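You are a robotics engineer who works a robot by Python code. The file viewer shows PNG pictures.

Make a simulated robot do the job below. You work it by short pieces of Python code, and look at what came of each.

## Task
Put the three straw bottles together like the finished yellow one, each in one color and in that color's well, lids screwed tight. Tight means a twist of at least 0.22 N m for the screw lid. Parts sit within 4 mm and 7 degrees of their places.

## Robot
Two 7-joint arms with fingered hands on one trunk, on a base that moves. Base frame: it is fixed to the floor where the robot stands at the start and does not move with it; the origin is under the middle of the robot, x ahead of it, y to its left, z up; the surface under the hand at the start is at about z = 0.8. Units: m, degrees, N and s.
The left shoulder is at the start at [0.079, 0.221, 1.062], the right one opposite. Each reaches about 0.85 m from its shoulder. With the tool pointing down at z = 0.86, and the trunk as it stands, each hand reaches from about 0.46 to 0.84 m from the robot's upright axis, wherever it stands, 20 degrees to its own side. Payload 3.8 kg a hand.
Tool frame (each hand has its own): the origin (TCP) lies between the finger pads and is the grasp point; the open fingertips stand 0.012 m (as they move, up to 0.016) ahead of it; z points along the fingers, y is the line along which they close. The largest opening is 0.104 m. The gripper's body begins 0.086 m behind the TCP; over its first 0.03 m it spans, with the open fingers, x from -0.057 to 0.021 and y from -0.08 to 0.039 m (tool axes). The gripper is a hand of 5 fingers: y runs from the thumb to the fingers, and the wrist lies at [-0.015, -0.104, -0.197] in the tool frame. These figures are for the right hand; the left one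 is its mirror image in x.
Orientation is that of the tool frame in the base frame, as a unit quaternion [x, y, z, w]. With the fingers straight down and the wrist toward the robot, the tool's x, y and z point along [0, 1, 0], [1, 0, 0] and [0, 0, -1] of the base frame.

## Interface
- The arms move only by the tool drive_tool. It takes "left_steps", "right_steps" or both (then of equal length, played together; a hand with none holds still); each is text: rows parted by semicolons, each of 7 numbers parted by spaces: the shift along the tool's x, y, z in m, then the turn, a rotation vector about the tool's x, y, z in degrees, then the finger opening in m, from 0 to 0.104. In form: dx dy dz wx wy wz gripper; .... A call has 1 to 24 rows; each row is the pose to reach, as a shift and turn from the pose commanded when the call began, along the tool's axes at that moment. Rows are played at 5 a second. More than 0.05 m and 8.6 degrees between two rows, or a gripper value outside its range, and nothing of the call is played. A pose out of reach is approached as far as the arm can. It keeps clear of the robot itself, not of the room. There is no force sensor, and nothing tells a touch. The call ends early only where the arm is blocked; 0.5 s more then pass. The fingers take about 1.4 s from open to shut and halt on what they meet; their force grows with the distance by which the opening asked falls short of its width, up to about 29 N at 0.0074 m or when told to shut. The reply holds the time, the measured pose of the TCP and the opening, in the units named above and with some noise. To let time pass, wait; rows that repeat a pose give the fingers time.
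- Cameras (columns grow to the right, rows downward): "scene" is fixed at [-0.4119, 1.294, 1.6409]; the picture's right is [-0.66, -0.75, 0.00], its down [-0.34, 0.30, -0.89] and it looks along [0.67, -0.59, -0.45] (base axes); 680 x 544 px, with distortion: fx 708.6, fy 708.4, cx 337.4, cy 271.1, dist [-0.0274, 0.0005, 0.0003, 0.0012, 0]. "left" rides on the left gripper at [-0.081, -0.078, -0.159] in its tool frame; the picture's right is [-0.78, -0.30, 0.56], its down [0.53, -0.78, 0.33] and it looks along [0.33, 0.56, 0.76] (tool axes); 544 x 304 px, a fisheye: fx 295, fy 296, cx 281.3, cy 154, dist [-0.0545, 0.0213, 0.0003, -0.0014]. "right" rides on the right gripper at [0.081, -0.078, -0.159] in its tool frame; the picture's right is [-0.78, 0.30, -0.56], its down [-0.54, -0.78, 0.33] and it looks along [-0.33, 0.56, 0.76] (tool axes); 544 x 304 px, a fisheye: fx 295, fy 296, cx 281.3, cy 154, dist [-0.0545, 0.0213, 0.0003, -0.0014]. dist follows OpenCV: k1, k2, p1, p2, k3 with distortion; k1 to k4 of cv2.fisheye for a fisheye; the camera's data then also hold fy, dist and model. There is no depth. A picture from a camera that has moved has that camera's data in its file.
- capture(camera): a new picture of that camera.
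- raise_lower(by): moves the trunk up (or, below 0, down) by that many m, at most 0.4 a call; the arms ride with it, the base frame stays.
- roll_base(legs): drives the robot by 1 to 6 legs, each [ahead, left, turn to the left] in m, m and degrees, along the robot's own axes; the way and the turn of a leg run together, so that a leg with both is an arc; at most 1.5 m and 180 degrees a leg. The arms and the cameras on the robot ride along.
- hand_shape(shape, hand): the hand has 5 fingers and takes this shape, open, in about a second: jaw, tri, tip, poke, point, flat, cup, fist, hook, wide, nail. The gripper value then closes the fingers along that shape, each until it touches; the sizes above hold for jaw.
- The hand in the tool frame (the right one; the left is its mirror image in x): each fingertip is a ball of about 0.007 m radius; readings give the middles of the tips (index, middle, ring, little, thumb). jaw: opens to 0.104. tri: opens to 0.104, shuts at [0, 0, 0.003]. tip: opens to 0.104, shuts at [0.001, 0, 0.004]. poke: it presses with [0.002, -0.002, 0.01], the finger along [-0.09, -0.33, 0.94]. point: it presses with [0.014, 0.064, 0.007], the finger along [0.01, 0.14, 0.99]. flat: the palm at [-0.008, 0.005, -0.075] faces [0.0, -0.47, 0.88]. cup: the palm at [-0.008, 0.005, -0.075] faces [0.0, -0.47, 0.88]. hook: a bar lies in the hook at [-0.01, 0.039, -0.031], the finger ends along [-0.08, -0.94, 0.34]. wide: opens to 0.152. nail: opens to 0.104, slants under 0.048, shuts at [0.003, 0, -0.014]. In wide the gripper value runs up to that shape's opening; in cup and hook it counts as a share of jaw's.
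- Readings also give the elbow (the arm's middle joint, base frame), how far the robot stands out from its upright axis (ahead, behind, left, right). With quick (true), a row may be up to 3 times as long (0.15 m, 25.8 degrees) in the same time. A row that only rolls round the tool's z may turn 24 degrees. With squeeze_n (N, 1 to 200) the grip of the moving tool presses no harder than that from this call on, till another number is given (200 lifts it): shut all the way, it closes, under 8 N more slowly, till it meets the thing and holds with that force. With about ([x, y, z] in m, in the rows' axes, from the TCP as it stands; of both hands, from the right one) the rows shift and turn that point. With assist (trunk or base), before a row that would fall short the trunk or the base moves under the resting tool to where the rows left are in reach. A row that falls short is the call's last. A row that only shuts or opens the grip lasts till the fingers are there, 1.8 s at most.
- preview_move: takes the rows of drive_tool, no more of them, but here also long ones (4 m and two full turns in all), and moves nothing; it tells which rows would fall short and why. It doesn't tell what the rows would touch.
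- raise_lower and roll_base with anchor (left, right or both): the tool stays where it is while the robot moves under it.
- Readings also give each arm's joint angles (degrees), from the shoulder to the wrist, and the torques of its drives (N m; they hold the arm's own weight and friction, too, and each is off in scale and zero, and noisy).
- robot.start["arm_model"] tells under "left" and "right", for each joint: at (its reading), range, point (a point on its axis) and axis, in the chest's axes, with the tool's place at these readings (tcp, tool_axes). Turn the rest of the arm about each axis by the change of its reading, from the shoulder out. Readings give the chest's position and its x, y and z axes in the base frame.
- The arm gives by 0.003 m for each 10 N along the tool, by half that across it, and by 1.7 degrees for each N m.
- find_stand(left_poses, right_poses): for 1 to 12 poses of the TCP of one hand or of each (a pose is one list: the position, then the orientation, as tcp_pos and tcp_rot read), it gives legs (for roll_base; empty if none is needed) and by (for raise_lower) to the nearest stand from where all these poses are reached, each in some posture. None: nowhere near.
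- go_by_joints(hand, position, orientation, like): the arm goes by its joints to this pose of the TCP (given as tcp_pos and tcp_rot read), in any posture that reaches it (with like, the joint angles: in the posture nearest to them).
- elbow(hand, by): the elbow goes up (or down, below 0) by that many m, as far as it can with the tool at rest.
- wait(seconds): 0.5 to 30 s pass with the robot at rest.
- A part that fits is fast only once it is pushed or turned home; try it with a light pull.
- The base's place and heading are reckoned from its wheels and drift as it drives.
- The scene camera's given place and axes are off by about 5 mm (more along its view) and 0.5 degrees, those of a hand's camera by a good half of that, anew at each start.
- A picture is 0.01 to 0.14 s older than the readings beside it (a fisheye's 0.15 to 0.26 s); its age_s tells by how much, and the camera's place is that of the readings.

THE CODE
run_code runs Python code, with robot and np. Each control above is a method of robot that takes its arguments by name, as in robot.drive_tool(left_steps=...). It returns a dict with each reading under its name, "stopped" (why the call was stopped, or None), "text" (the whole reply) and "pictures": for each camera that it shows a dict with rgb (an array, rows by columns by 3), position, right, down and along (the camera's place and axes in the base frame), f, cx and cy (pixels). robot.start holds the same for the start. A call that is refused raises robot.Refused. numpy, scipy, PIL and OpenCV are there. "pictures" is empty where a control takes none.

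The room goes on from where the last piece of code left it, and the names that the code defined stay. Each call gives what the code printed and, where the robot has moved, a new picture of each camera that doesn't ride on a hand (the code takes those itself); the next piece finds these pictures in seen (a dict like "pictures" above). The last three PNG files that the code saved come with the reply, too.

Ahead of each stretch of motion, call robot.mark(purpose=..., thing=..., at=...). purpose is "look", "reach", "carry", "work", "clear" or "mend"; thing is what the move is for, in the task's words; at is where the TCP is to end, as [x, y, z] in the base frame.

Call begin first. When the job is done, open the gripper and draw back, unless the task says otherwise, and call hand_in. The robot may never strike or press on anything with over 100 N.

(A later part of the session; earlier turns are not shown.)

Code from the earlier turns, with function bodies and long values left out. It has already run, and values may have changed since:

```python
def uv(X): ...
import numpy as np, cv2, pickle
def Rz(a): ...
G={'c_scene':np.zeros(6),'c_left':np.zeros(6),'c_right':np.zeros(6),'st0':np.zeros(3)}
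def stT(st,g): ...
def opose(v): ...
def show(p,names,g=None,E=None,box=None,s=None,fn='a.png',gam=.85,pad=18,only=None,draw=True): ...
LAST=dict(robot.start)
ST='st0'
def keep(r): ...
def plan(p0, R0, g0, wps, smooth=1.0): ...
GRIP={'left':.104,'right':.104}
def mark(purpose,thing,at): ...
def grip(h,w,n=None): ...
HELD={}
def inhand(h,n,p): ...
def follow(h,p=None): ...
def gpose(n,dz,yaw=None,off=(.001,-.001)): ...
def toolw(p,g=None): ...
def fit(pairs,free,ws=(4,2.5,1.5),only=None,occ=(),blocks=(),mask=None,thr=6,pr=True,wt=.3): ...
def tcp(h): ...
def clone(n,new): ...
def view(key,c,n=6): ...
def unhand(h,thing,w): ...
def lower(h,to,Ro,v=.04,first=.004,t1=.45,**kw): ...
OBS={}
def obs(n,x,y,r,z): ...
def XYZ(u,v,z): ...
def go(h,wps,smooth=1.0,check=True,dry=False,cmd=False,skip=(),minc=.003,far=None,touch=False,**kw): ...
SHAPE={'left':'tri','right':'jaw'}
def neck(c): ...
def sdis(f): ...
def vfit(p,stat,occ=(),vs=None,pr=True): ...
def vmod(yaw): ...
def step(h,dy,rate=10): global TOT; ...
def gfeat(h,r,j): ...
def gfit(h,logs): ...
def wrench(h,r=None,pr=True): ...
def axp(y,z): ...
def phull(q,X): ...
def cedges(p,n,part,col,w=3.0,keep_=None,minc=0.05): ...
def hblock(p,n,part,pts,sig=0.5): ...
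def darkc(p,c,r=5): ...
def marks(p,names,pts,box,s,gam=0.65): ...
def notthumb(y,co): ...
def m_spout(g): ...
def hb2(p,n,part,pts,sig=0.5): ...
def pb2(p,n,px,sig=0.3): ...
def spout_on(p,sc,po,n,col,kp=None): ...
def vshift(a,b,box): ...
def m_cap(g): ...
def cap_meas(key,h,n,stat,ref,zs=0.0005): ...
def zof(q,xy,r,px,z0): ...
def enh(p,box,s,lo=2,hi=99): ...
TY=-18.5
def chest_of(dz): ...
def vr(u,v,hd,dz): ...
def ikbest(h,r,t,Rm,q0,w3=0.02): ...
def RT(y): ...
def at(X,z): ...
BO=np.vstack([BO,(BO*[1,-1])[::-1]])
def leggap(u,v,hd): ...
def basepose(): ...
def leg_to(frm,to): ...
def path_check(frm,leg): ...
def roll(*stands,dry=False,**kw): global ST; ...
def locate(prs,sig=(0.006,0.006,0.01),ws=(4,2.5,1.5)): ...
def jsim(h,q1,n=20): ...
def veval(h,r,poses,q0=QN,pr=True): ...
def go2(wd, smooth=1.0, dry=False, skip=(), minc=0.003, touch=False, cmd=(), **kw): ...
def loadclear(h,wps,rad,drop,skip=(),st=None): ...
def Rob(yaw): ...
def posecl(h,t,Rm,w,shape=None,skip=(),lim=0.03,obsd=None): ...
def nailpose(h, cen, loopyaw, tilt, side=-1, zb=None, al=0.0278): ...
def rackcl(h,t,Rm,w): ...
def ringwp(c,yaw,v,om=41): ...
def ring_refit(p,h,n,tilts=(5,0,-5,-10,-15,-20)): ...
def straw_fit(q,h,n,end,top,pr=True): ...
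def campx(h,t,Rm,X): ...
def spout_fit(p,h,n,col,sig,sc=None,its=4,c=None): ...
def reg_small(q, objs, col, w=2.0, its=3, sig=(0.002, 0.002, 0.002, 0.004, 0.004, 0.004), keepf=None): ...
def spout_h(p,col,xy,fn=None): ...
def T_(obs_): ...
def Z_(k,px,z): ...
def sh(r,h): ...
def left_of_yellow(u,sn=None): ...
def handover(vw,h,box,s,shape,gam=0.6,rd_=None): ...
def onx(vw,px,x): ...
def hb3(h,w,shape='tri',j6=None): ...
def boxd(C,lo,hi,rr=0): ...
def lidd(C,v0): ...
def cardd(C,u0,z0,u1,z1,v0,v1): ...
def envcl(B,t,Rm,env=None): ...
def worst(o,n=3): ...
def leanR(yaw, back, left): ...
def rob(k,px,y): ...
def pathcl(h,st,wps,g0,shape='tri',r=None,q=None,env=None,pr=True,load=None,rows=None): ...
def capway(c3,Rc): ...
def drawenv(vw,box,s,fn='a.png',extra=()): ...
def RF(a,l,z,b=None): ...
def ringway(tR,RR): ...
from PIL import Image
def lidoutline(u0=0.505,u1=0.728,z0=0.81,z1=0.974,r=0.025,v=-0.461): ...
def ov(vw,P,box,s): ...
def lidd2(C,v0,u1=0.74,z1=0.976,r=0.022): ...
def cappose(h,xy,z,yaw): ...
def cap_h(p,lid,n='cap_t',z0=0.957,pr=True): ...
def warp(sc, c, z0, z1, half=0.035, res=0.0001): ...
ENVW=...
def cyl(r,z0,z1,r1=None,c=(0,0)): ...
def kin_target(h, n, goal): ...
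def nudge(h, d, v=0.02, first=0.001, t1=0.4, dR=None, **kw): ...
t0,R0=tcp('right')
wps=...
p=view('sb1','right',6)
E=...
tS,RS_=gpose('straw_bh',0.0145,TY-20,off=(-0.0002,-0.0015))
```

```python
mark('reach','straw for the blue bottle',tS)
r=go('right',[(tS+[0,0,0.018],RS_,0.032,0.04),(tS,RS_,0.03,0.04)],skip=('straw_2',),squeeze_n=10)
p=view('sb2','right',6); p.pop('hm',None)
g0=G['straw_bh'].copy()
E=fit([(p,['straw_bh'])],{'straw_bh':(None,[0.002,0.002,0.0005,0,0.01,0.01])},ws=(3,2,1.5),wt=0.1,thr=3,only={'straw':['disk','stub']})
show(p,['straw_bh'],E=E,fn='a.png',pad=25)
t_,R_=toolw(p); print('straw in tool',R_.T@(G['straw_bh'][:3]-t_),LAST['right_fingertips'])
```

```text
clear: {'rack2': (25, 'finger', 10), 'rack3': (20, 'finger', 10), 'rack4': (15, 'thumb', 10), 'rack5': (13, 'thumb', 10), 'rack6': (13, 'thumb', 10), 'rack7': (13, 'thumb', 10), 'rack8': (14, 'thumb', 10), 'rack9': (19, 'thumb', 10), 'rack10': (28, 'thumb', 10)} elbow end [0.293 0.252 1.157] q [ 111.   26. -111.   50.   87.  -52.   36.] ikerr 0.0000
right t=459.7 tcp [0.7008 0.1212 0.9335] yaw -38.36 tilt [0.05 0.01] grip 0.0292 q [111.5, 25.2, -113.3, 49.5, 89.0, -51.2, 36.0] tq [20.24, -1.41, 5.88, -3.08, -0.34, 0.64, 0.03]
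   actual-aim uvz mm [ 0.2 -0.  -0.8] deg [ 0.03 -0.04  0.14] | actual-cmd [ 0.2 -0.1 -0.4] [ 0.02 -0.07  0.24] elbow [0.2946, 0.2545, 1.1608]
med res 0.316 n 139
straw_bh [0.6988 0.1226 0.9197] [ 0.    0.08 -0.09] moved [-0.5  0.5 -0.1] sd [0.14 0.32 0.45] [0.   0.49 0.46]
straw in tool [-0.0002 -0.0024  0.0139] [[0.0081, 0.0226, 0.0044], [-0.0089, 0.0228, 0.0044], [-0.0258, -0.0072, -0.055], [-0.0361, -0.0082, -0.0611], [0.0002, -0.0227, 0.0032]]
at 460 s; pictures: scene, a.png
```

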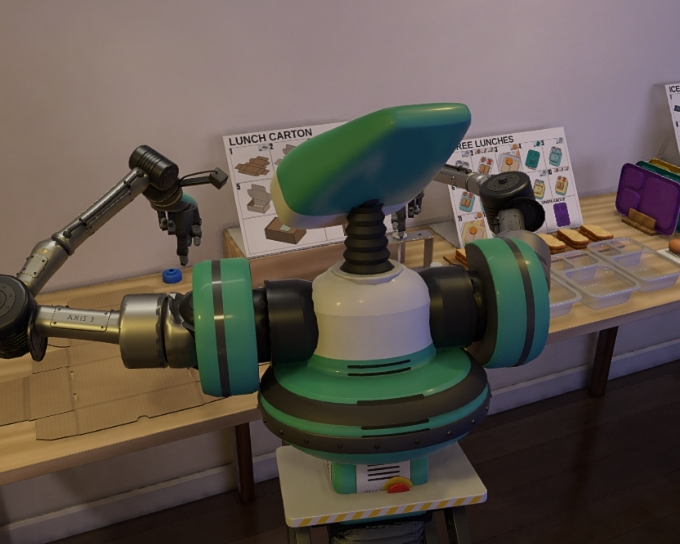

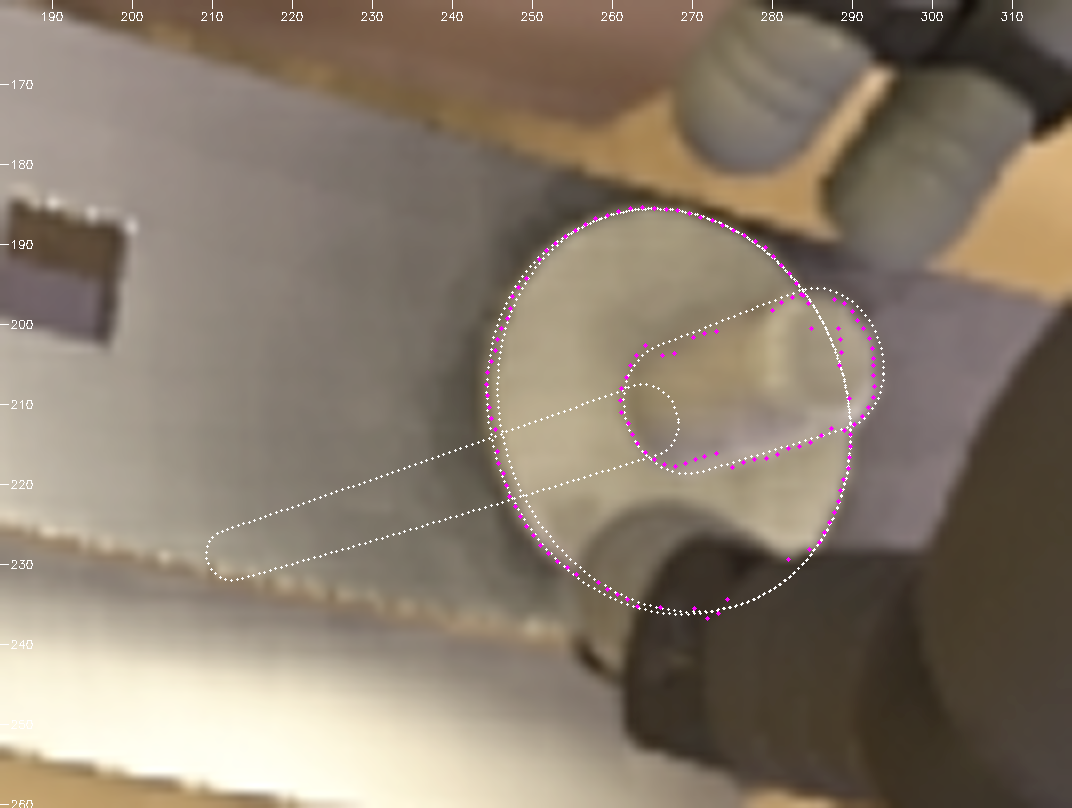

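```python
r=grip('right',0.0,10)
p=view('sb3','right',6); p.pop('hm',None)
E=fit([(p,['straw_bh'])],{'straw_bh':(None,[0.002,0.002,0.001,0,0.04,0.04])},ws=(3,2,1.5),wt=0.1,thr=3,only={'straw':['disk']})
inhand('right','straw_bh',p)
show(p,['straw_bh'],E=E,fn='a.png',pad=25)
print(G['d_straw'],LAST['right_fingertips'])
print(sdis(straw_fit))
```

```text
right t=461.2 tcp [0.7013 0.122  0.9336] yaw -38.38 tilt [-0.02  0.  ] grip 0.0027 q [111.5, 25.2, -113.3, 49.5, 89.0, -51.3, 36.0] tq [20.5, -0.61, 5.65, -2.71, -0.41, 0.88, 0.07]
[[0.0089, 0.0086, 0.0044], [-0.0094, 0.0073, 0.0038], [-0.0251, -0.0066, -0.0567], [-0.0353, -0.0084, -0.0638], [-0.0005, -0.0099, 0.0032]]
med res 0.320 n 67
straw_bh [0.7011 0.1222 0.9196] [0.   2.25 0.51] moved [ 2.2 -0.4 -0.1] sd [0.25 0.58 0.92] [0.   1.25 1.73]
in hand straw_bh [ 0.     -0.0002  0.0141] yaw 38.39 axis [-1.46  1.78]
[0.0182 0.002  0.0059 0.0222 0.0033 0.113 ] [[0.0089, 0.0086, 0.0044], [-0.0094, 0.0073, 0.0038], [-0.0251, -0.0066, -0.0567], [-0.0353, -0.0084, -0.0638], [-0.0005, -0.0099, 0.0032]]
follow LOAD_FAST_LOAD_FAST:h, q call2 POP_TOP: pblock LOAD_FAST_LOAD_FAST:q, n #(0, 0, -0.113) end #0.7 call5 pblock LOAD_FAST_LOAD_FAST:q, n #(0, 0, 0.0215) top #0.7 call5 BUILD_LIST:2 ->bl G n [] .copy|self call0 G n STORE_SUBSCR: fit LOAD_FAST_LOAD_FAST:q, n BUILD_LIST:1 BUILD_TUPLE:2 BUILD_LIST:1 n #None BUILD_LIST:0 #(0.002, 0.002, 0.0004, 0, 0.06, 0.06) LIST_EXTEND:1 BUILD_TUPLE:2 BUILD_MAP:1 #'straw' #'disk' #'tube' BUILD_LIST:2 BUILD_MAP:1 bl #(2.5, 2, 1.5) #0.05 pr h #'right' COMPARE_OP:bool(==) POP_JUMP_IF_FALSE:to L1 #(None,) #<code object <lambda> at 0x7f5a7872de30, file "code226", line 6> MAKE_FUNCTION: SET_FUNCTION_ATTRIBUTE:defaults JUMP_FORWARD:to L2 #(None,) #<code object <lambda> at 0x7f5a7872d7a0, file "code226",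 line 6> MAKE_FUNCTION: SET_FUNCTION_ATTRIBUTE:defaults #('only', 'blocks', 'ws', 'wt', 'pr', 'mask') CALL_KW:8 ->E inhand LOAD_FAST_LOAD_FAST:h, n q call3 POP_TOP: E RETURN_VALUE: u #None #None BUILD_SLICE:2 #0 BUILD_TUPLE:2 [] #262 COMPARE_OP:< RETURN_VALUE: u #None #None BUILD_SLICE:2 #0 BUILD_TUPLE:2 [] #300 COMPARE_OP:> RETURN_VALUE:
at 461 s; pictures: scene, a.png
```

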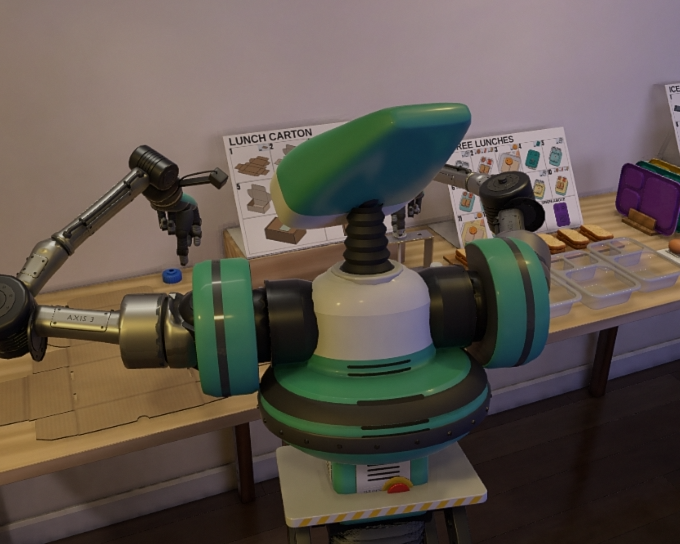

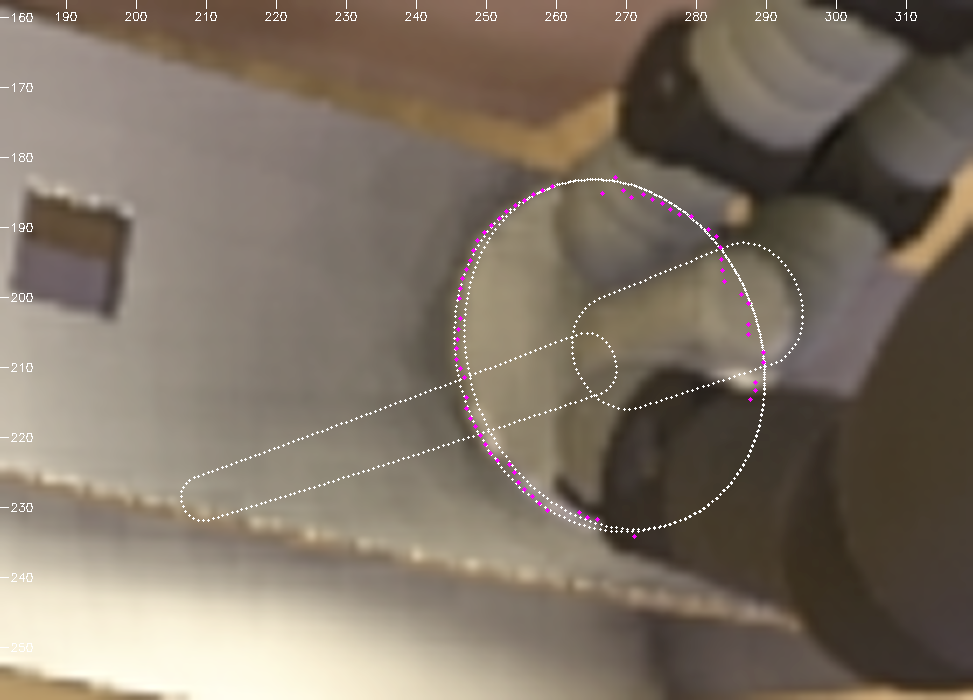

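```python
t0,R0=tcp('right'); nb=neck('b')
tO=at(nb,1.087)
wps=[(t0+[0,0,0.02],R0,None,0.06),(t0+[0,0,0.125],R0,None,0.13),(t0+XYZ(-0.02,0.012,0.15),R0,None,0.13),(XYZ(0.45,0.47,1.09),RT(-16),None,0.18),(XYZ(0.39,0.495,1.089),RT(-15),None,0.14),(tO,RT(-15),None,0.09)]
print(loadclear('right',wps,0.008,0.128,skip=('straw_2','rack')))
rows=plan(t0,R0,0.0,wps); print(len(rows)); print([(uv(t0+R0@x[:3])-uv(t0)).round(4).tolist() for x in rows[:10]])
print(go('right',wps,dry=True,skip=('straw_2',)))
```

```text
load clearance {'bottle_r_lid': np.float64(0.058), 'bottle_b': np.float64(0.039), 'bottle_b_neck': np.float64(0.015), 'bottle_g_lid': np.float64(0.056), 'ring_b_loop': np.float64(0.032)}
None
21
[[0.0, 0.0, 0.0012], [0.0, 0.0, 0.009], [0.0, 0.0, 0.024], [0.0, 0.0, 0.0474], [0.0, 0.0, 0.0731], [-0.0, 0.0, 0.0989], [-0.003, 0.0018, 0.1233], [-0.016, 0.01, 0.1423], [-0.0391, 0.0267, 0.1504], [-0.0671, 0.0481, 0.1519]]
   clear: {'rack1': (28, 'finger', 0), 'rack2': (21, 'finger', 0), 'rack3': (16, 'finger', 0), 'rack4': (13, 'thumb', 0), 'rack5': (13, 'thumb', 0), 'rack6': (13, 'thumb', 0), 'rack7': (13, 'thumb', 0), 'rack8': (14, 'thumb', 0), 'rack9': (19, 'thumb', 0), 'rack10': (28, 'thumb', 0)} elbow end [0.096 0.224 1.255] q [ 152.   57. -110.  130.   91.  -80.   73.] ikerr 0.0002
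21 rows: every row is in reach
True
at 461 s; pictures: scene
```

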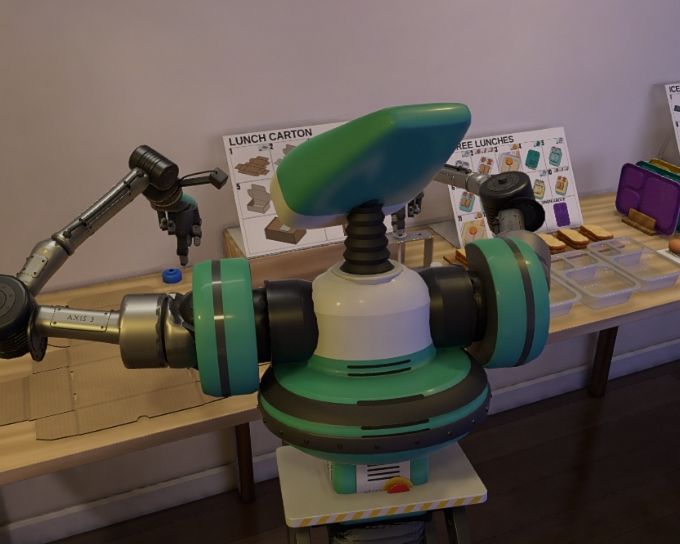

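```python
wps[1]=(t0+[0,0,0.133],R0,None,0.13); wps[2]=(t0+XYZ(-0.018,0.011,0.153),R0,None,0.13)
mark('carry','straw for the blue bottle',at(nb,0.9605))
r=go('right',wps,skip=('straw_2',))
p=view('sb4','right',8); p.pop('hm',None)
follow('right',p)
show(p,['straw_bh','bottle_b'],box=(170,160,330,270),s=7,fn='a.png')
show(p,[],box=(170,160,330,270),s=7,fn='b.png',draw=False)
OBS.pop('straw_2',None)
```

```text
clear: {'rack1': (28, 'finger', 0), 'rack2': (21, 'finger', 0), 'rack3': (16, 'finger', 0), 'rack4': (13, 'thumb', 0), 'rack5': (13, 'thumb', 0), 'rack6': (13, 'thumb', 0), 'rack7': (13, 'thumb', 0), 'rack8': (14, 'thumb', 0), 'rack9': (19, 'thumb', 0), 'rack10': (28, 'thumb', 0)} elbow end [0.096 0.224 1.255] q [ 152.   57. -110.  130.   91.  -80.   73.] ikerr 0.0003
right t=465.8 tcp [0.4665 0.3666 1.0865] yaw -33.50 tilt [0.04 0.1 ] grip 0.0033 q [148.5, 57.7, -105.9, 130.1, 90.3, -82.3, 73.0] tq [9.77, -3.91, 6.68, -4.57, -0.64, 0.21, -0.02]
   actual-aim uvz mm [-0.6  0.5 -0.5] deg [ 0.11 -0.01  0.  ] | actual-cmd [-0.6  0.5 -0.5] [ 0.11 -0.01  0.  ] elbow [0.1029, 0.219, 1.2471]
at 466 s; pictures: scene, a.png, b.png
```

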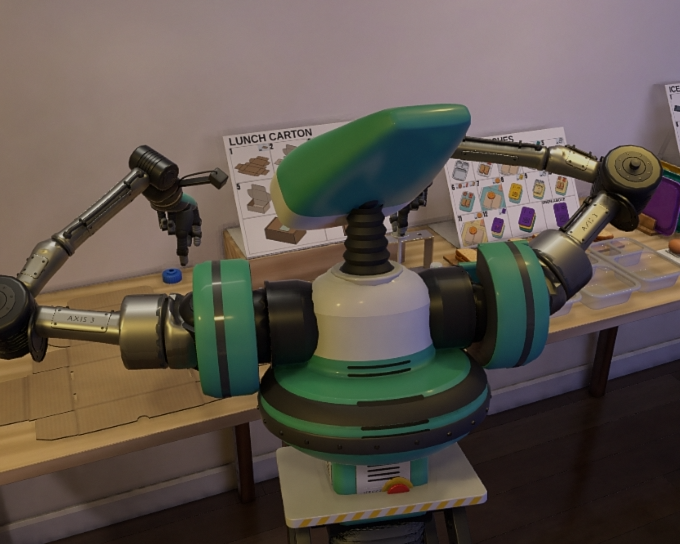

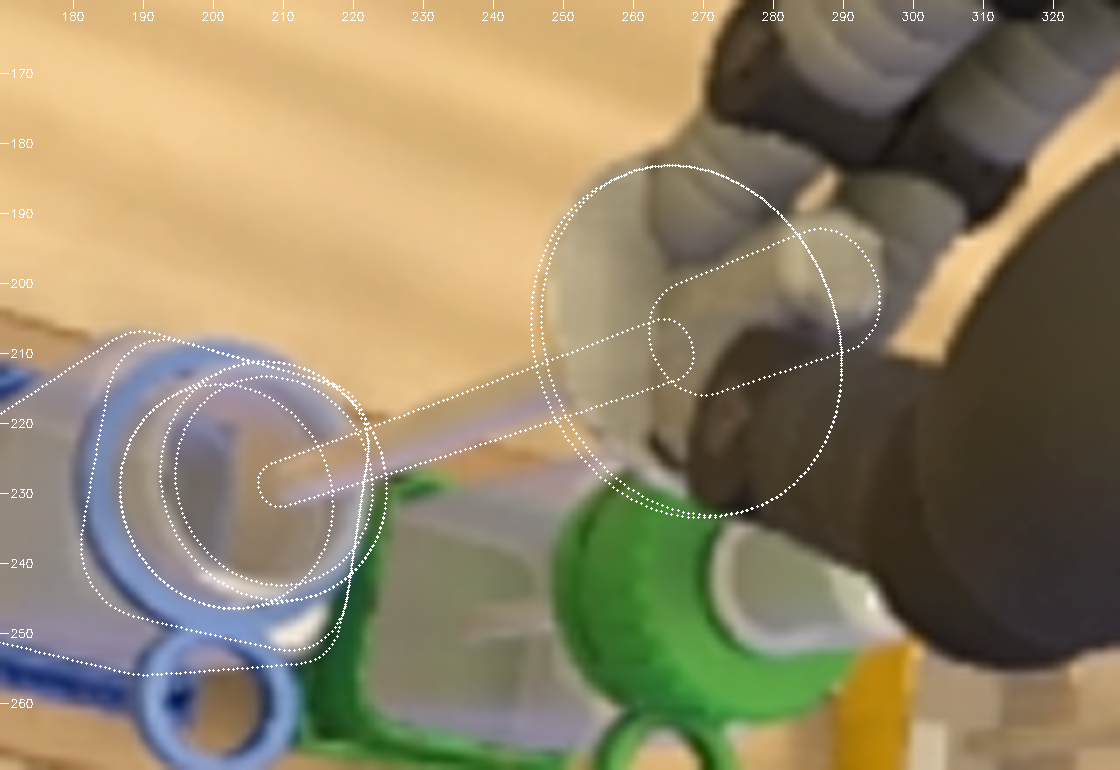

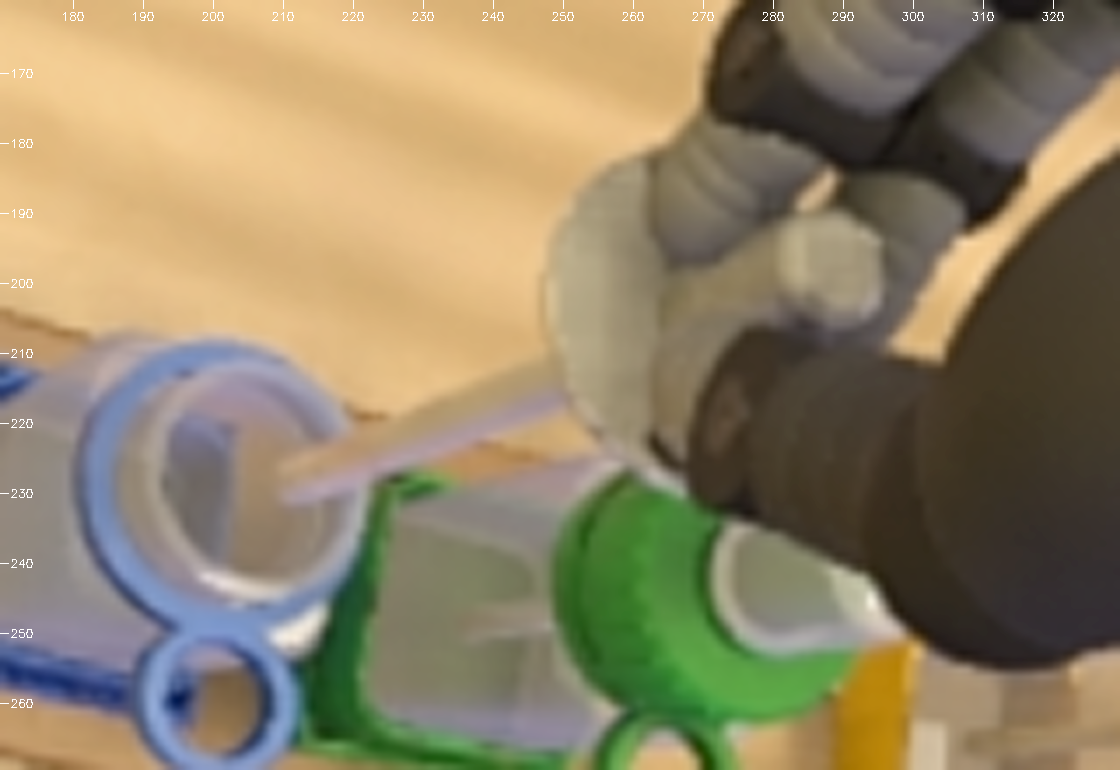

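```python
vfit(p,['well_b','well_g','ring_b2','lid_g2','ring_g2'],occ=['bottle_b','straw_bh'])
E=straw_fit(p,'right','straw_bh',(211.6,228.5),(288.3,198.0))
show(p,['straw_bh','bottle_b'],E=E,box=(170,160,330,270),s=7,fn='a.png')
Rs,ts=opose(G['straw_bh']); print('end-neck uv mm',uv(ts+Rs@[0,0,-0.113]-neck('b'))*1e3,'disk-neck',uv(ts-neck('b'))*1e3)
```

```text
med res 0.582 n 242
v_sb4 [ 0.1 -0.7  0.3] [-0.04 -0.09  0.02] sd [0.3 0.3 0.4] [0.04 0.05 0.05]
med res 0.290 n 110
straw_bh [0.4682 0.3646 1.073 ] [4.89 1.54 1.49] moved [ 1.7 -1.2  0.1] sd [0.25 0.34 0.39] [0.   0.33 0.24]
in hand straw_bh [-0.      0.0018  0.014 ] yaw 38.4 axis [-0.44  2.14]
end-neck uv mm [-2.098   1.0946 15.8054] disk-neck [  1.6458  -0.8606 128.7264]
at 466 s; pictures: a.png
```

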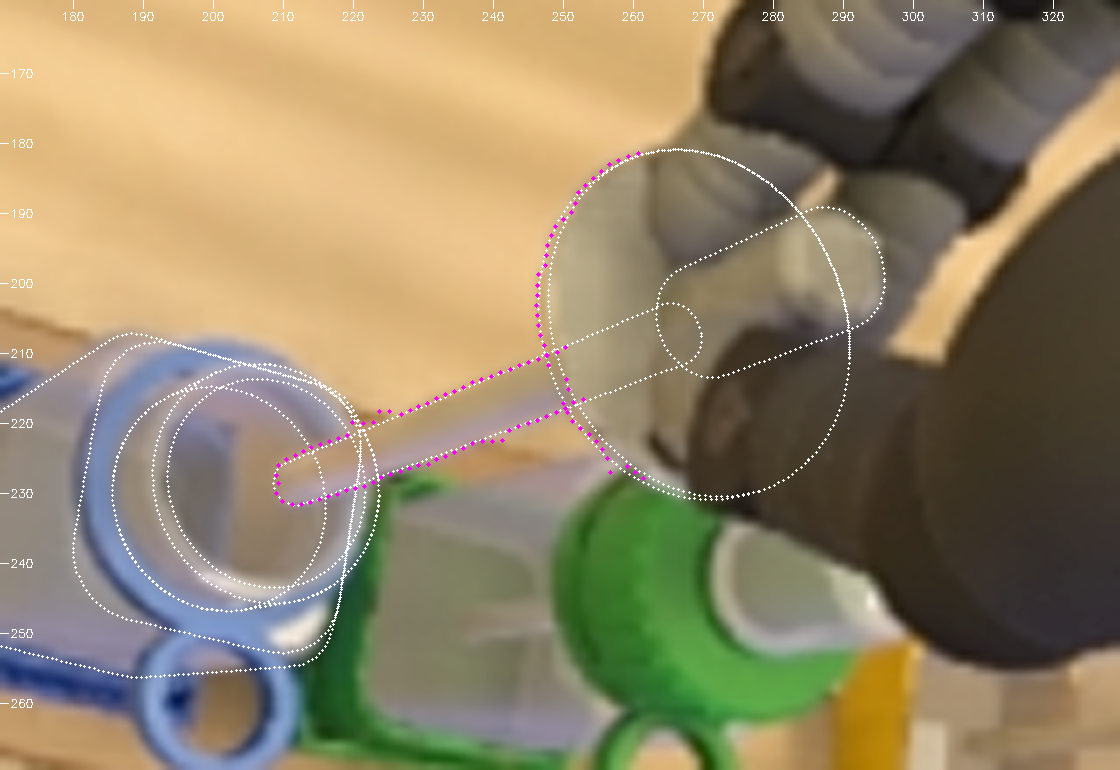

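```python
Rs_=Rz(np.degrees(G['straw_bh'][3]))
to=kin_target('right','straw_bh',neck('b')+[0,0,0.0105])
r=lower('right',to,Rs_,v=0.1,first=0.02,t1=0.4,skip=('bottle_b','ring_b'))
p=view('sb5','right',8); p.pop('hm',None)
follow('right',p)
vfit(p,['well_b','well_g','ring_b2','lid_g2','ring_g2'],occ=['bottle_b','straw_bh'])
follow('right',p)
E=fit([(p,['straw_bh'])],{'straw_bh':(None,[0.001,0.001,0.0003,0,0.005,0.005])},ws=(2.5,2,1.5),wt=0.1,thr=3,only={'straw':['disk']},mask=lambda u,*a:u[:,0]<262)
inhand('right','straw_bh',p)
gb=G['bottle_b'].copy()
E2=fit([(p,['bottle_b'])],{'bottle_b':(None,[0.001,0.001,0.0002,0.02,0.006,0.006])},ws=(3,2,1.5),wt=0.1,thr=4,occ=['straw_bh','ring_b2'],mask=lambda u,*a:u[:,0]<262)
print('disk-neck',uv(G['straw_bh'][:3]-neck('b'))*1e3,'ring-neck',uv(G['ring_b2'][:3]-neck('b'))*1e3)
show(p,['straw_bh','bottle_b','ring_b2'],E=E+E2,box=(180,160,330,270),s=7,fn='a.png')
show(p,[],box=(180,160,330,270),s=7,fn='b.png',draw=False)
```

```text
clear: {'cap_gg': (26, 'curl', 10)} elbow end [0.112 0.199 1.192] q [ 131.   61. -111.  141.   66.  -78.   85.] ikerr 0.0001
right t=468.1 tcp [0.4664 0.3675 0.9688] yaw -33.53 tilt [ 1.53 -1.45] grip 0.0024 q [136.9, 59.7, -116.0, 140.8, 66.7, -75.0, 85.9] tq [9.68, -3.47, 6.65, -2.63, -0.88, 0.1, 0.05]
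   actual-aim uvz mm [1.2 0.5 0.1] deg [ 0.08  0.04 -0.05] | actual-cmd [1.2 0.5 0.1] [ 0.08  0.04 -0.05] elbow [0.1112, 0.2044, 1.206]
med res 0.461 n 258
v_sb5 [-0.8 -0.7  0.6] [ 0.07 -0.1   0.05] sd [0.3 0.3 0.3] [0.05 0.05 0.05]
med res 0.164 n 39
straw_bh [0.4675 0.3647 0.9556] [4.8  0.01 0.1 ] moved [ 0.3 -0.4  0. ] sd [0.26 0.25 0.3 ] [0.   0.29 0.29]
in hand straw_bh [-0.0002  0.0023  0.014 ] yaw 38.4 axis [-0.44  2.14]
med res 0.350 n 150
bottle_b [0.4677 0.3659 0.8157] [-18.96  -0.33  -0.07] moved [ 0.6  0.2 -0. ] sd [0.43 0.55 0.2 ] [0.71 0.27 0.24]
disk-neck [ 0.5387 -1.8653 11.4026] ring-neck [  0.2066  -0.5413 -22.7083]
at 468 s; pictures: scene, a.png, b.png
```

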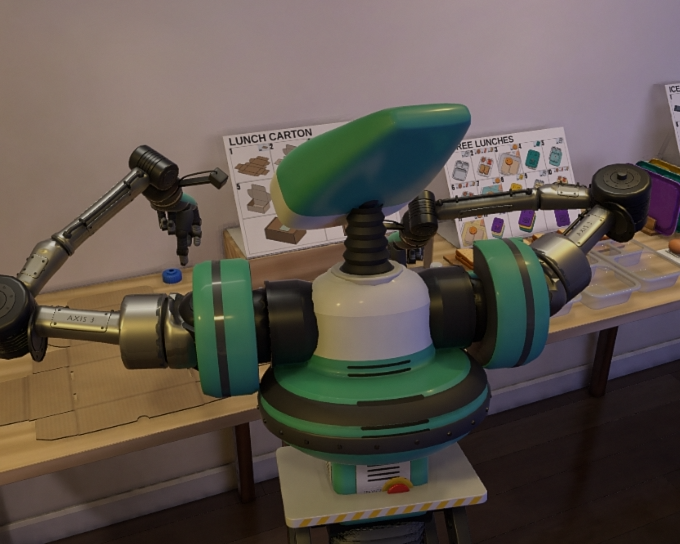

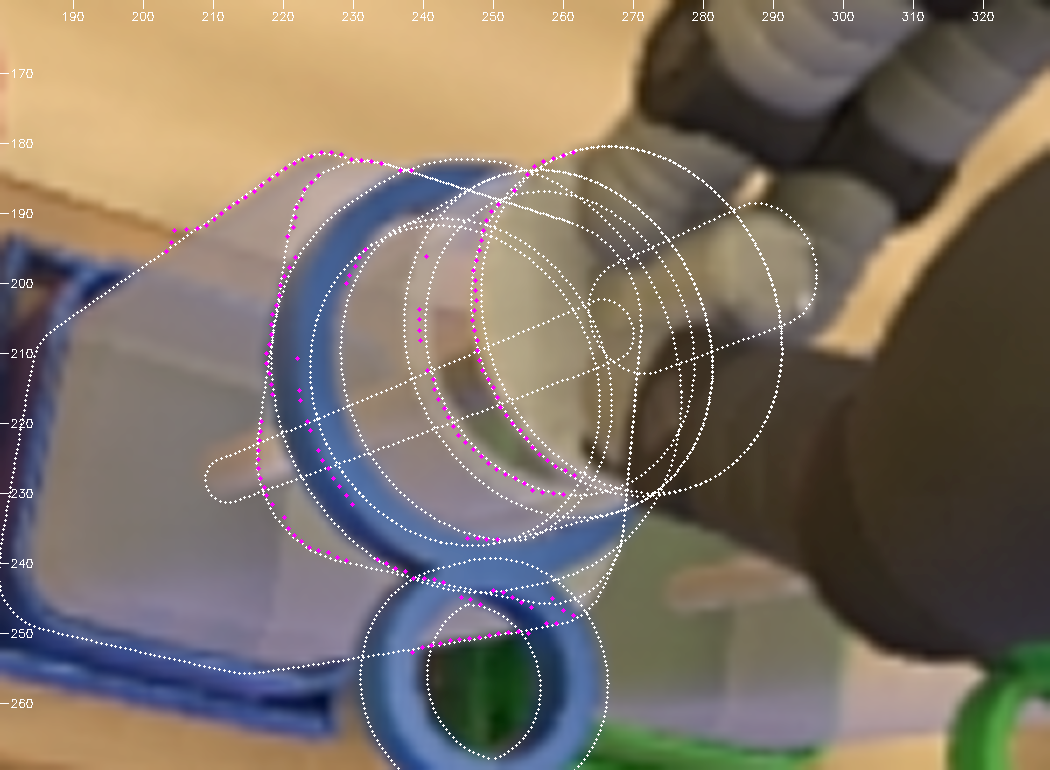

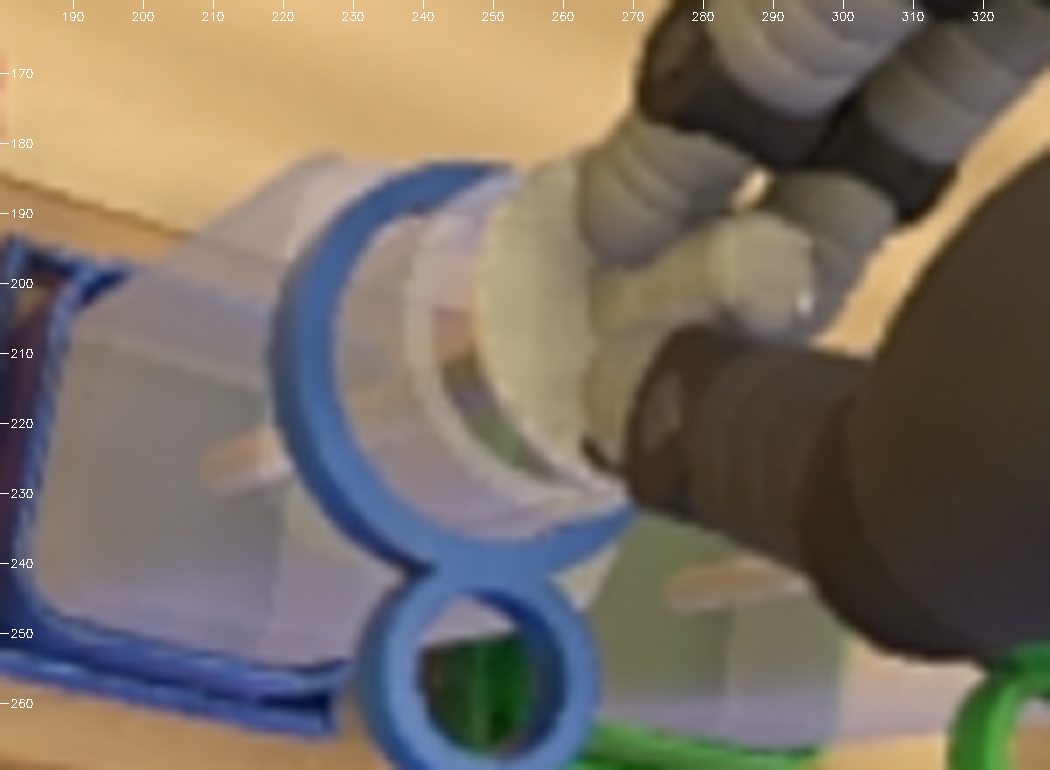

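```python
E=straw_fit(p,'right','straw_bh',(210.9,226.3),(288.4,198.0))
NBX=np.array([0.4673,0.3660,0.9443])
to=kin_target('right','straw_bh',NBX+[0,0,-0.0005])
r=lower('right',to,Rz(np.degrees(G['straw_bh'][3])),v=0.025,first=0.002,t1=0.4,skip=('bottle_b','ring_b'),touch=True)
p=view('sb6','right',8); p.pop('hm',None)
follow('right',p)
vfit(p,['well_b','well_g','ring_b2','lid_g2','ring_g2'],occ=['bottle_b','straw_bh'])
follow('right',p)
E=fit([(p,['straw_bh'])],{'straw_bh':(None,[0.001,0.001,0.002,0,0.01,0.01])},ws=(2.5,2,1.5),wt=0.1,thr=3,only={'straw':['disk']},mask=lambda u,*a:u[:,0]<262)
inhand('right','straw_bh',p)
print('disk-neck',uv(G['straw_bh'][:3]-NBX)*1e3)
show(p,['straw_bh','bottle_b'],E=E,box=(190,160,330,270),s=7,fn='a.png')
show(p,[],box=(190,160,330,270),s=7,fn='b.png',draw=False)
```

```text
med res 0.274 n 94
straw_bh [0.4675 0.3647 0.9556] [ 4.8   0.29 -0.83] moved [ 0.  0. -0.] sd [0.25 0.33 0.39] [0.   0.31 0.24]
in hand straw_bh [-0.0001  0.0023  0.014 ] yaw 38.37 axis [-1.19  1.52]
   clear: {'spout_gg': (28, 'curl', 7), 'cap_gg': (22, 'curl', 7)} elbow end [0.117 0.203 1.204] q [ 135.   59. -116.  141.   65.  -75.   87.] ikerr 0.0004
right t=469.8 tcp [0.4664 0.3687 0.9598] yaw -33.53 tilt [ 0.7  -1.84] grip 0.0036 q [135.6, 58.6, -116.5, 140.6, 65.5, -75.3, 86.7] tq [7.39, -2.56, 3.87, -1.81, -0.2, -0.08, 0.01]
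   actual-aim uvz mm [0.8 1.2 2.1] deg [ 0.02 -0.08  0.01] | actual-cmd [0.7 0.2 2.9] [-0.04 -0.   -0.06] elbow [0.1185, 0.2032, 1.2073]
med res 0.405 n 271
v_sb6 [-0.8 -0.4  0.2] [ 0.08 -0.04  0.03] sd [0.3 0.3 0.3] [0.05 0.05 0.05]
med res 0.462 n 38
straw_bh [0.4688 0.3667 0.9466] [ 4.78 -0.02  0.03] moved [1.5 0.3 0.5] sd [0.4  0.74 1.28] [0.   0.57 0.57]
in hand straw_bh [0.001  0.0034 0.0135] yaw 38.37 axis [-1.19  1.56]
disk-neck [1.2134 1.1627 2.296 ]
at 470 s; pictures: scene, a.png, b.png
```

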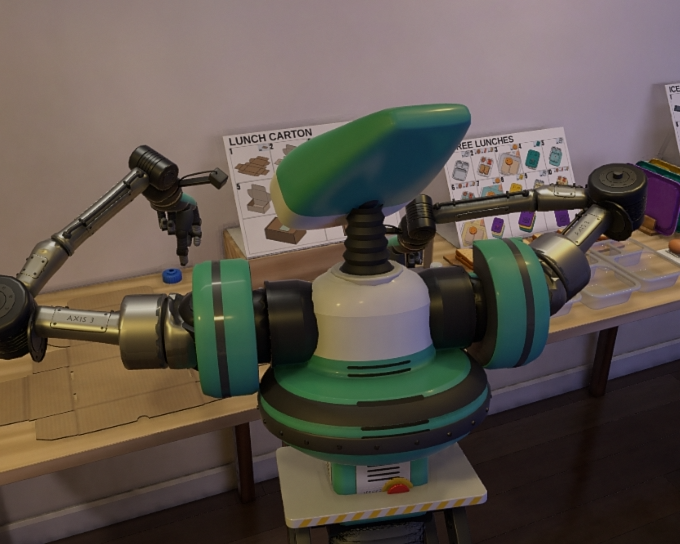

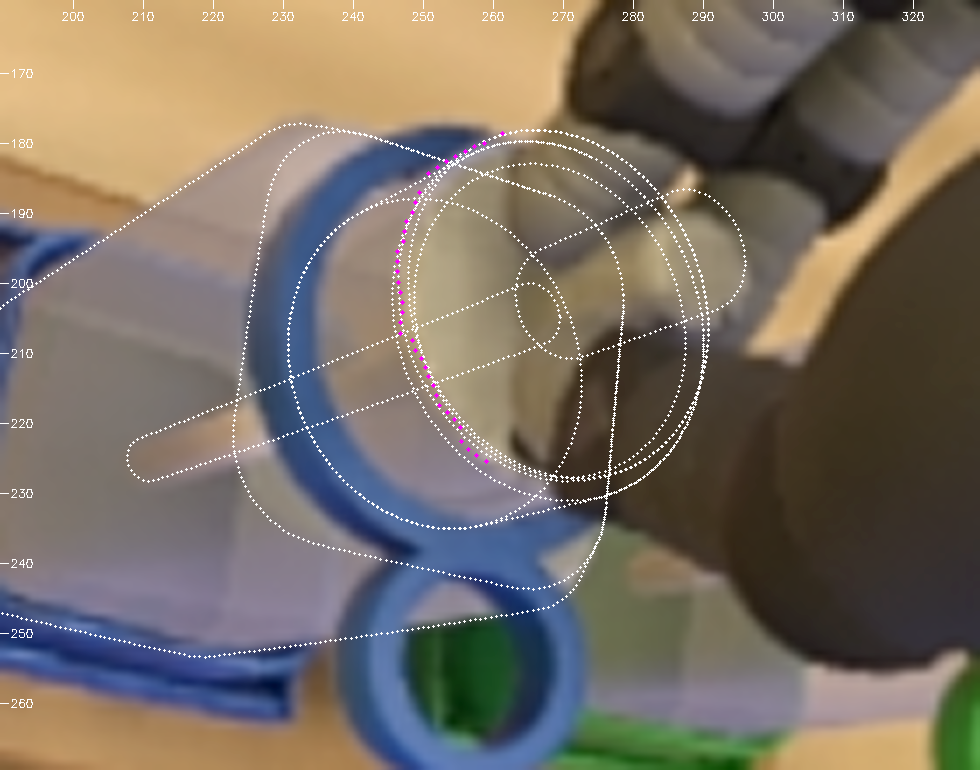

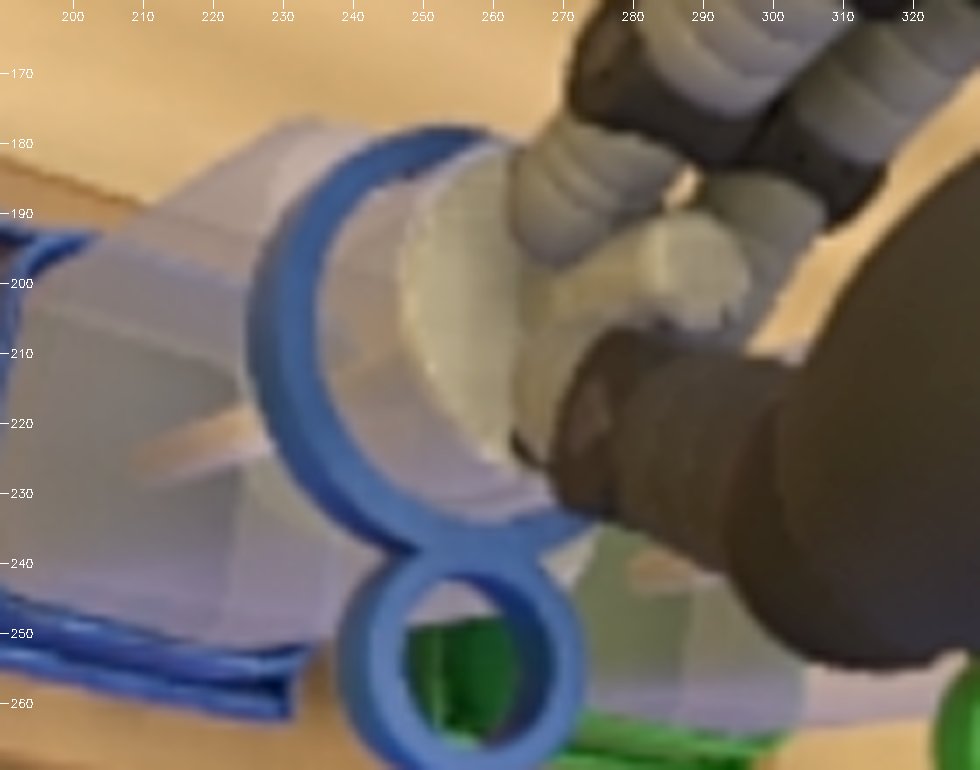

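```python
unhand('right','straw for the blue bottle',0.032)
HELD.pop('right',None)
p=view('sb7','right',8); p.pop('hm',None)
vfit(p,['well_b','well_g','ring_b2','lid_g2','ring_g2'],occ=['bottle_b','straw_bh'])
G['straw_b']=np.r_[NBX[:2],0.9465,0,0,0]
E=fit([(p,['straw_b'])],{'straw_b':(None,[0.002,0.002,0.0003,0,0.01,0.01])},ws=(2.5,2,1.5),wt=0.1,thr=3,only={'straw':['disk','stub']})
print('disk-neck',uv(G['straw_b'][:3]-NBX)*1e3)
show(p,['straw_b','bottle_b'],E=E,box=(200,160,330,260),s=8,fn='a.png')
show(p,[],box=(200,160,330,260),s=8,fn='b.png',draw=False)
```

```text
med res 0.458 n 190
v_sb7 [-0.5 -0.2  0.1] [ 0.06 -0.02  0.03] sd [0.3 0.3 0.3] [0.05 0.05 0.05]
med res 0.361 n 142
straw_b [0.4682 0.3673 0.9465] [ 0.   -0.06  0.05] moved [ 0.9  1.3 -0. ] sd [0.14 0.26 0.29] [0.   0.49 0.46]
disk-neck [0.4172 1.5221 2.1778]
at 472 s; pictures: scene, a.png, b.png
```

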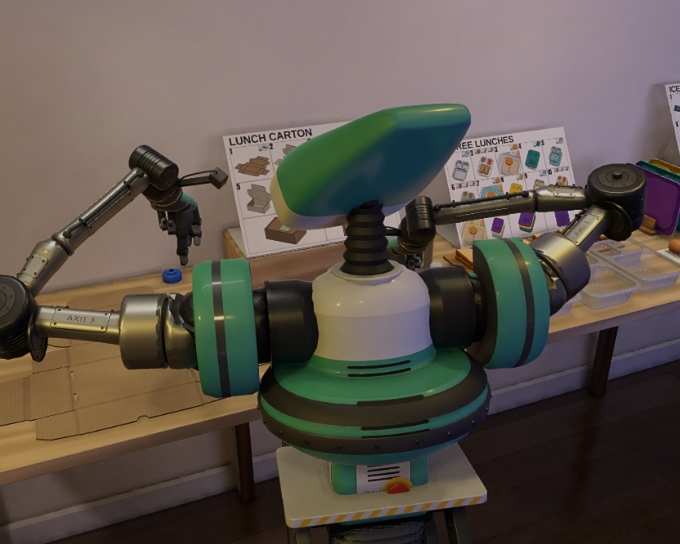

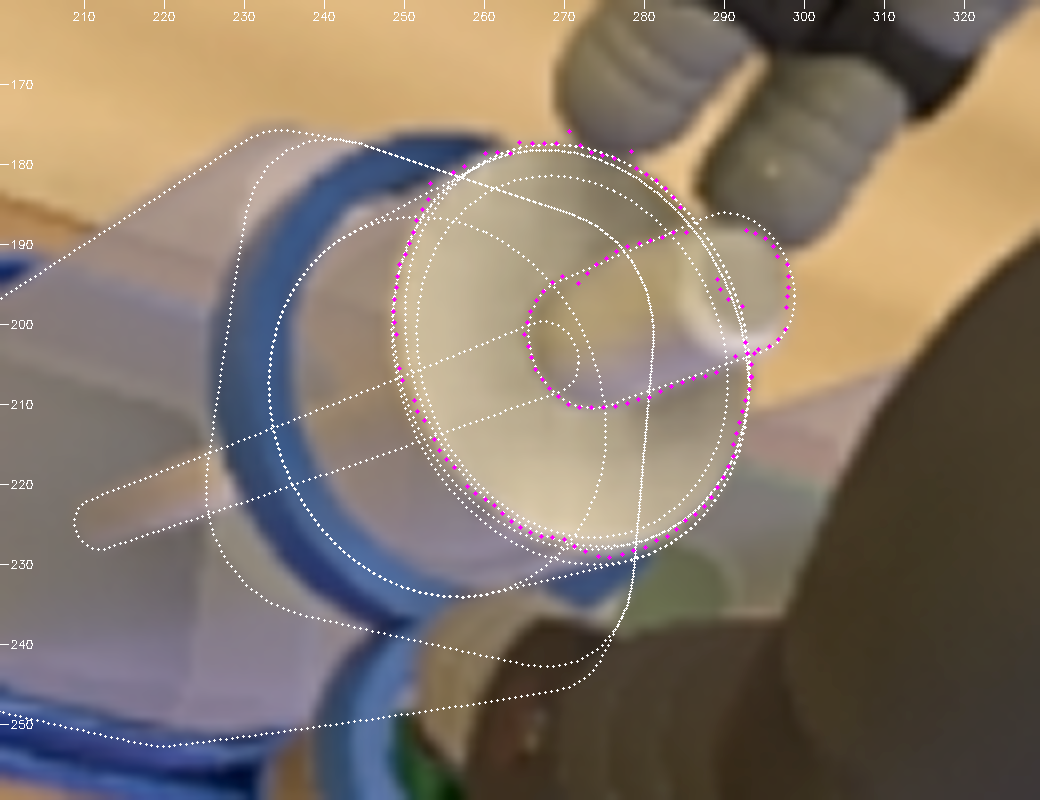

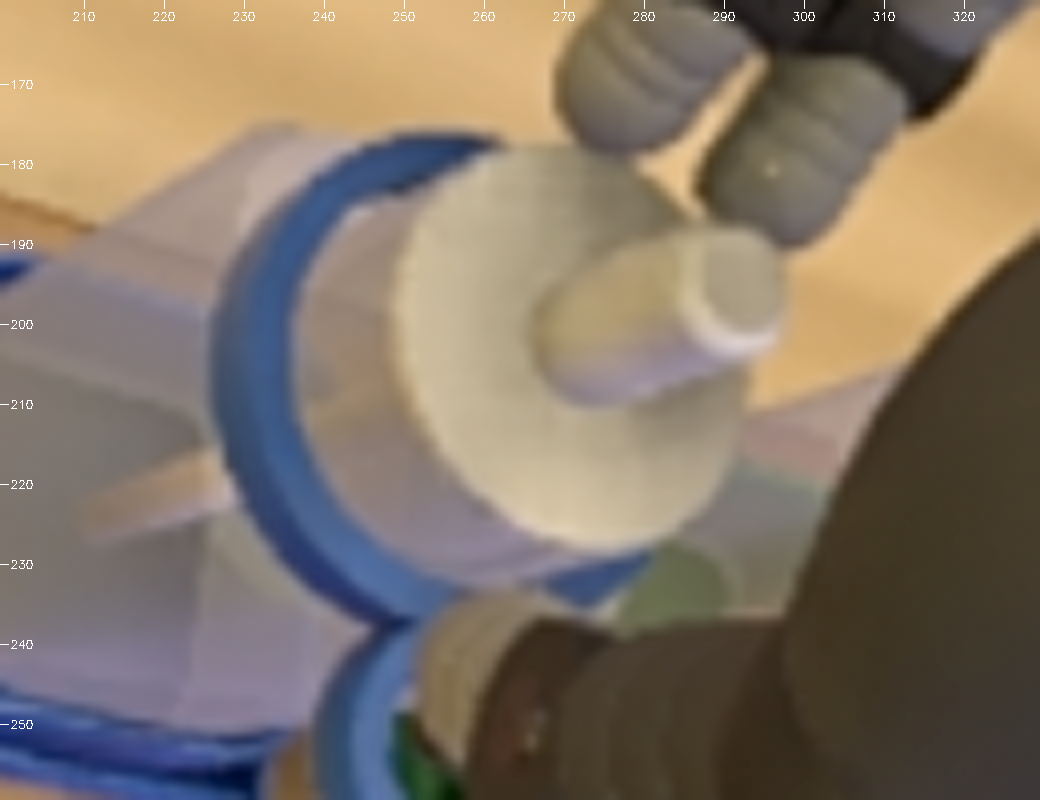

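```python
obs('straw_b',*G['straw_b'][:2],0.006,0.969)
print(LAST['trunk travel left (down, up)'],LAST['stands out'],LAST['chest position'],LAST['chest axes'])
print(sdis(chest_of)); print(sdis(sh)); print(sdis(path_check)); print(sdis(leggap))
for dz in (0.1,0.044,0,-0.05,-0.1,-0.15):
    r_=vr(0,0,0,dz); A_,t_=stT(ST,G)
    print(dz,uv(A_@sh(r_,'left')+t_) if True else 0)
print(BO)
```

```text
[-0.196, 0.26] [0.496, 0.358, 0.578, 0.52] [0.2018, 0.6904, 1.1238] [[0.8333, -0.524, -0.1762], [0.5323, 0.8465, 0.0], [0.1492, -0.0938, 0.9844]]
#0.0407 #0.377 dz op* op- dz #0 COMPARE_OP:bool(>=) POP_JUMP_IF_FALSE:to L1 #0 JUMP_FORWARD:to L2 #0 op+ ->x #1.0709 #1.068 dz op* op+ ->z np .radians|self #14.06 #75.4 dz op* op- call1 ->a np .array|self x #0 z BUILD_LIST:3 call1 np .array|self np .cos|self a call1 #0 np .sin|self a call1 UNARY_NEGATIVE: BUILD_LIST:3 BUILD_LIST:0 #(0, 1, 0) LIST_EXTEND:1 np .sin|self a call1 #0 np .cos|self a call1 BUILD_LIST:3 BUILD_LIST:3 call1 BUILD_TUPLE:2 RETURN_VALUE:
np .array|self r #'chest position' [] call1 ->c np .array|self r #'chest axes' [] call1 ->A uv b2w LOAD_FAST_LOAD_FAST:c, A .T np .array|self #0.0397 h #'left' COMPARE_OP:bool(==) POP_JUMP_IF_FALSE:to L1 #0.221 JUMP_FORWARD:to L2 #-0.221 #0 BUILD_LIST:3 call1 op@ op+ np .eye|self #3 call1 call2 #0 [] call1 .round|self #3 call1 RETURN_VALUE:
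MAKE_CELL:hd BUILD_LIST:0 ->out np .linspace|self #0 #1 #21 call3 GET_ITER: FOR_ITER:to L2 ->f leg #2 [] f op* ->th Rz frm #2 [] th #2 op/ op+ call1 #None #2 BUILD_SLICE:2 #None #2 BUILD_SLICE:2 BUILD_TUPLE:2 [] np .array|self leg #None #2 BINARY_SLICE: call1 op@ f op* np .sinc|self np .radians|self th call1 #2 op/ np .pi op/ call1 op* STORE_FAST_LOAD_FAST:d, frm #0 [] d #0 [] op+ frm #1 [] d #1 [] op+ STORE_FAST_STORE_FAST:v, u frm #2 [] th op+ STORE_DEREF:hd max hd BUILD_TUPLE:1 #<code object <genexpr> at 0x7f5a71f11920, file "code165", line 24> MAKE_FUNCTION: SET_FUNCTION_ATTRIBUTE:closure #(1, -1) GET_ITER: call0 call1 u op+ ->knee out .append|self leggap LOAD_FAST_LOAD_FAST:u, v hd call3 #0.254 knee op- BUILD_TUPLE:2 call1 POP_TOP: JUMP_BACKWARD:to L1 END_FOR: POP_TOP: np .min|self out #0 call2 .round|self #3 call1 RETURN_VALUE: COPY_FREE_VARS:1 RETURN_GENERATOR: POP_TOP: .0 GET_ITER: FOR_ITER:to L3 ->s Rz hd call1 #None #2 BUILD_SLICE:2 #None #2 BUILD_SLICE:2 BUILD_TUPLE:2 [] np .array|self #0.172 s #0.13 op* BUILD_LIST:2 call1 op@ #0 [] YIELD_VALUE:0 POP_TOP: JUMP_BACKWARD:to L2 END_FOR: POP_TOP: RETURN_CONST:None CALL_INTRINSIC_1:INTRINSIC_STOPITERATION_ERROR RERAISE:1
MAKE_CELL:eq BO Rz hd call1 #None #2 BUILD_SLICE:2 #None #2 BUILD_SLICE:2 BUILD_TUPLE:2 [] .T op@ LOAD_FAST_LOAD_FAST:u, v BUILD_LIST:2 op+ ->P ConvexHull P call1 .equations STORE_DEREF:eq min eq BUILD_TUPLE:1 #<code object <genexpr> at 0x7f5a71f6adb0, file "code164", line 8> MAKE_FUNCTION: SET_FUNCTION_ATTRIBUTE:closure LEGS GET_ITER: call0 call1 RETURN_VALUE: COPY_FREE_VARS:1 RETURN_GENERATOR: POP_TOP: .0 GET_ITER: FOR_ITER:to L7 UNPACK_SEQUENCE:2 STORE_FAST_STORE_FAST:lu, lv #(-0.027, 0.027) GET_ITER: GET_ITER: FOR_ITER:to L6 ->a #(-0.027, 0.027) GET_ITER: GET_ITER: FOR_ITER:to L5 ->b eq #None #None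 BUILD_SLICE:2 #None #2 BUILD_SLICE:2 BUILD_TUPLE:2 [] np .array|self LOAD_FAST_LOAD_FAST:lu, a op+ LOAD_FAST_LOAD_FAST:lv, b op+ BUILD_LIST:2 call1 op@ eq #None #None BUILD_SLICE:2 #2 BUILD_TUPLE:2 [] op+ .max|self call0 YIELD_VALUE:0 POP_TOP: JUMP_BACKWARD:to L4 END_FOR: POP_TOP: JUMP_BACKWARD:to L3 END_FOR: POP_TOP: JUMP_BACKWARD:to L2 END_FOR: POP_TOP: RETURN_CONST:None CALL_INTRINSIC_1:INTRINSIC_STOPITERATION_ERROR RERAISE:1
0.1 [-0.0331  0.2311  1.173 ]
0.044 [-0.0132  0.2379  1.11  ]
0 [0.0019 0.2431 1.061 ]
-0.05 [0.019  0.2489 1.005 ]
-0.1 [0.036  0.2547 0.949 ]
-0.15 [0.053  0.2605 0.894 ]
[[ 0.24   0.   ]
 [ 0.238  0.1  ]
 [ 0.225  0.17 ]
 [ 0.2    0.235]
 [ 0.15   0.28 ]
 [ 0.08   0.29 ]
 [ 0.     0.275]
 [-0.2    0.16 ]
 [-0.31   0.07 ]
 [-0.31  -0.07 ]
 [-0.2   -0.16 ]
 [ 0.    -0.275]
 [ 0.08  -0.29 ]
 [ 0.15  -0.28 ]
 [ 0.2   -0.235]
 [ 0.225 -0.17 ]
 [ 0.238 -0.1  ]
 [ 0.24  -0.   ]]
at 472 s; pictures: none, as the robot has not moved
```

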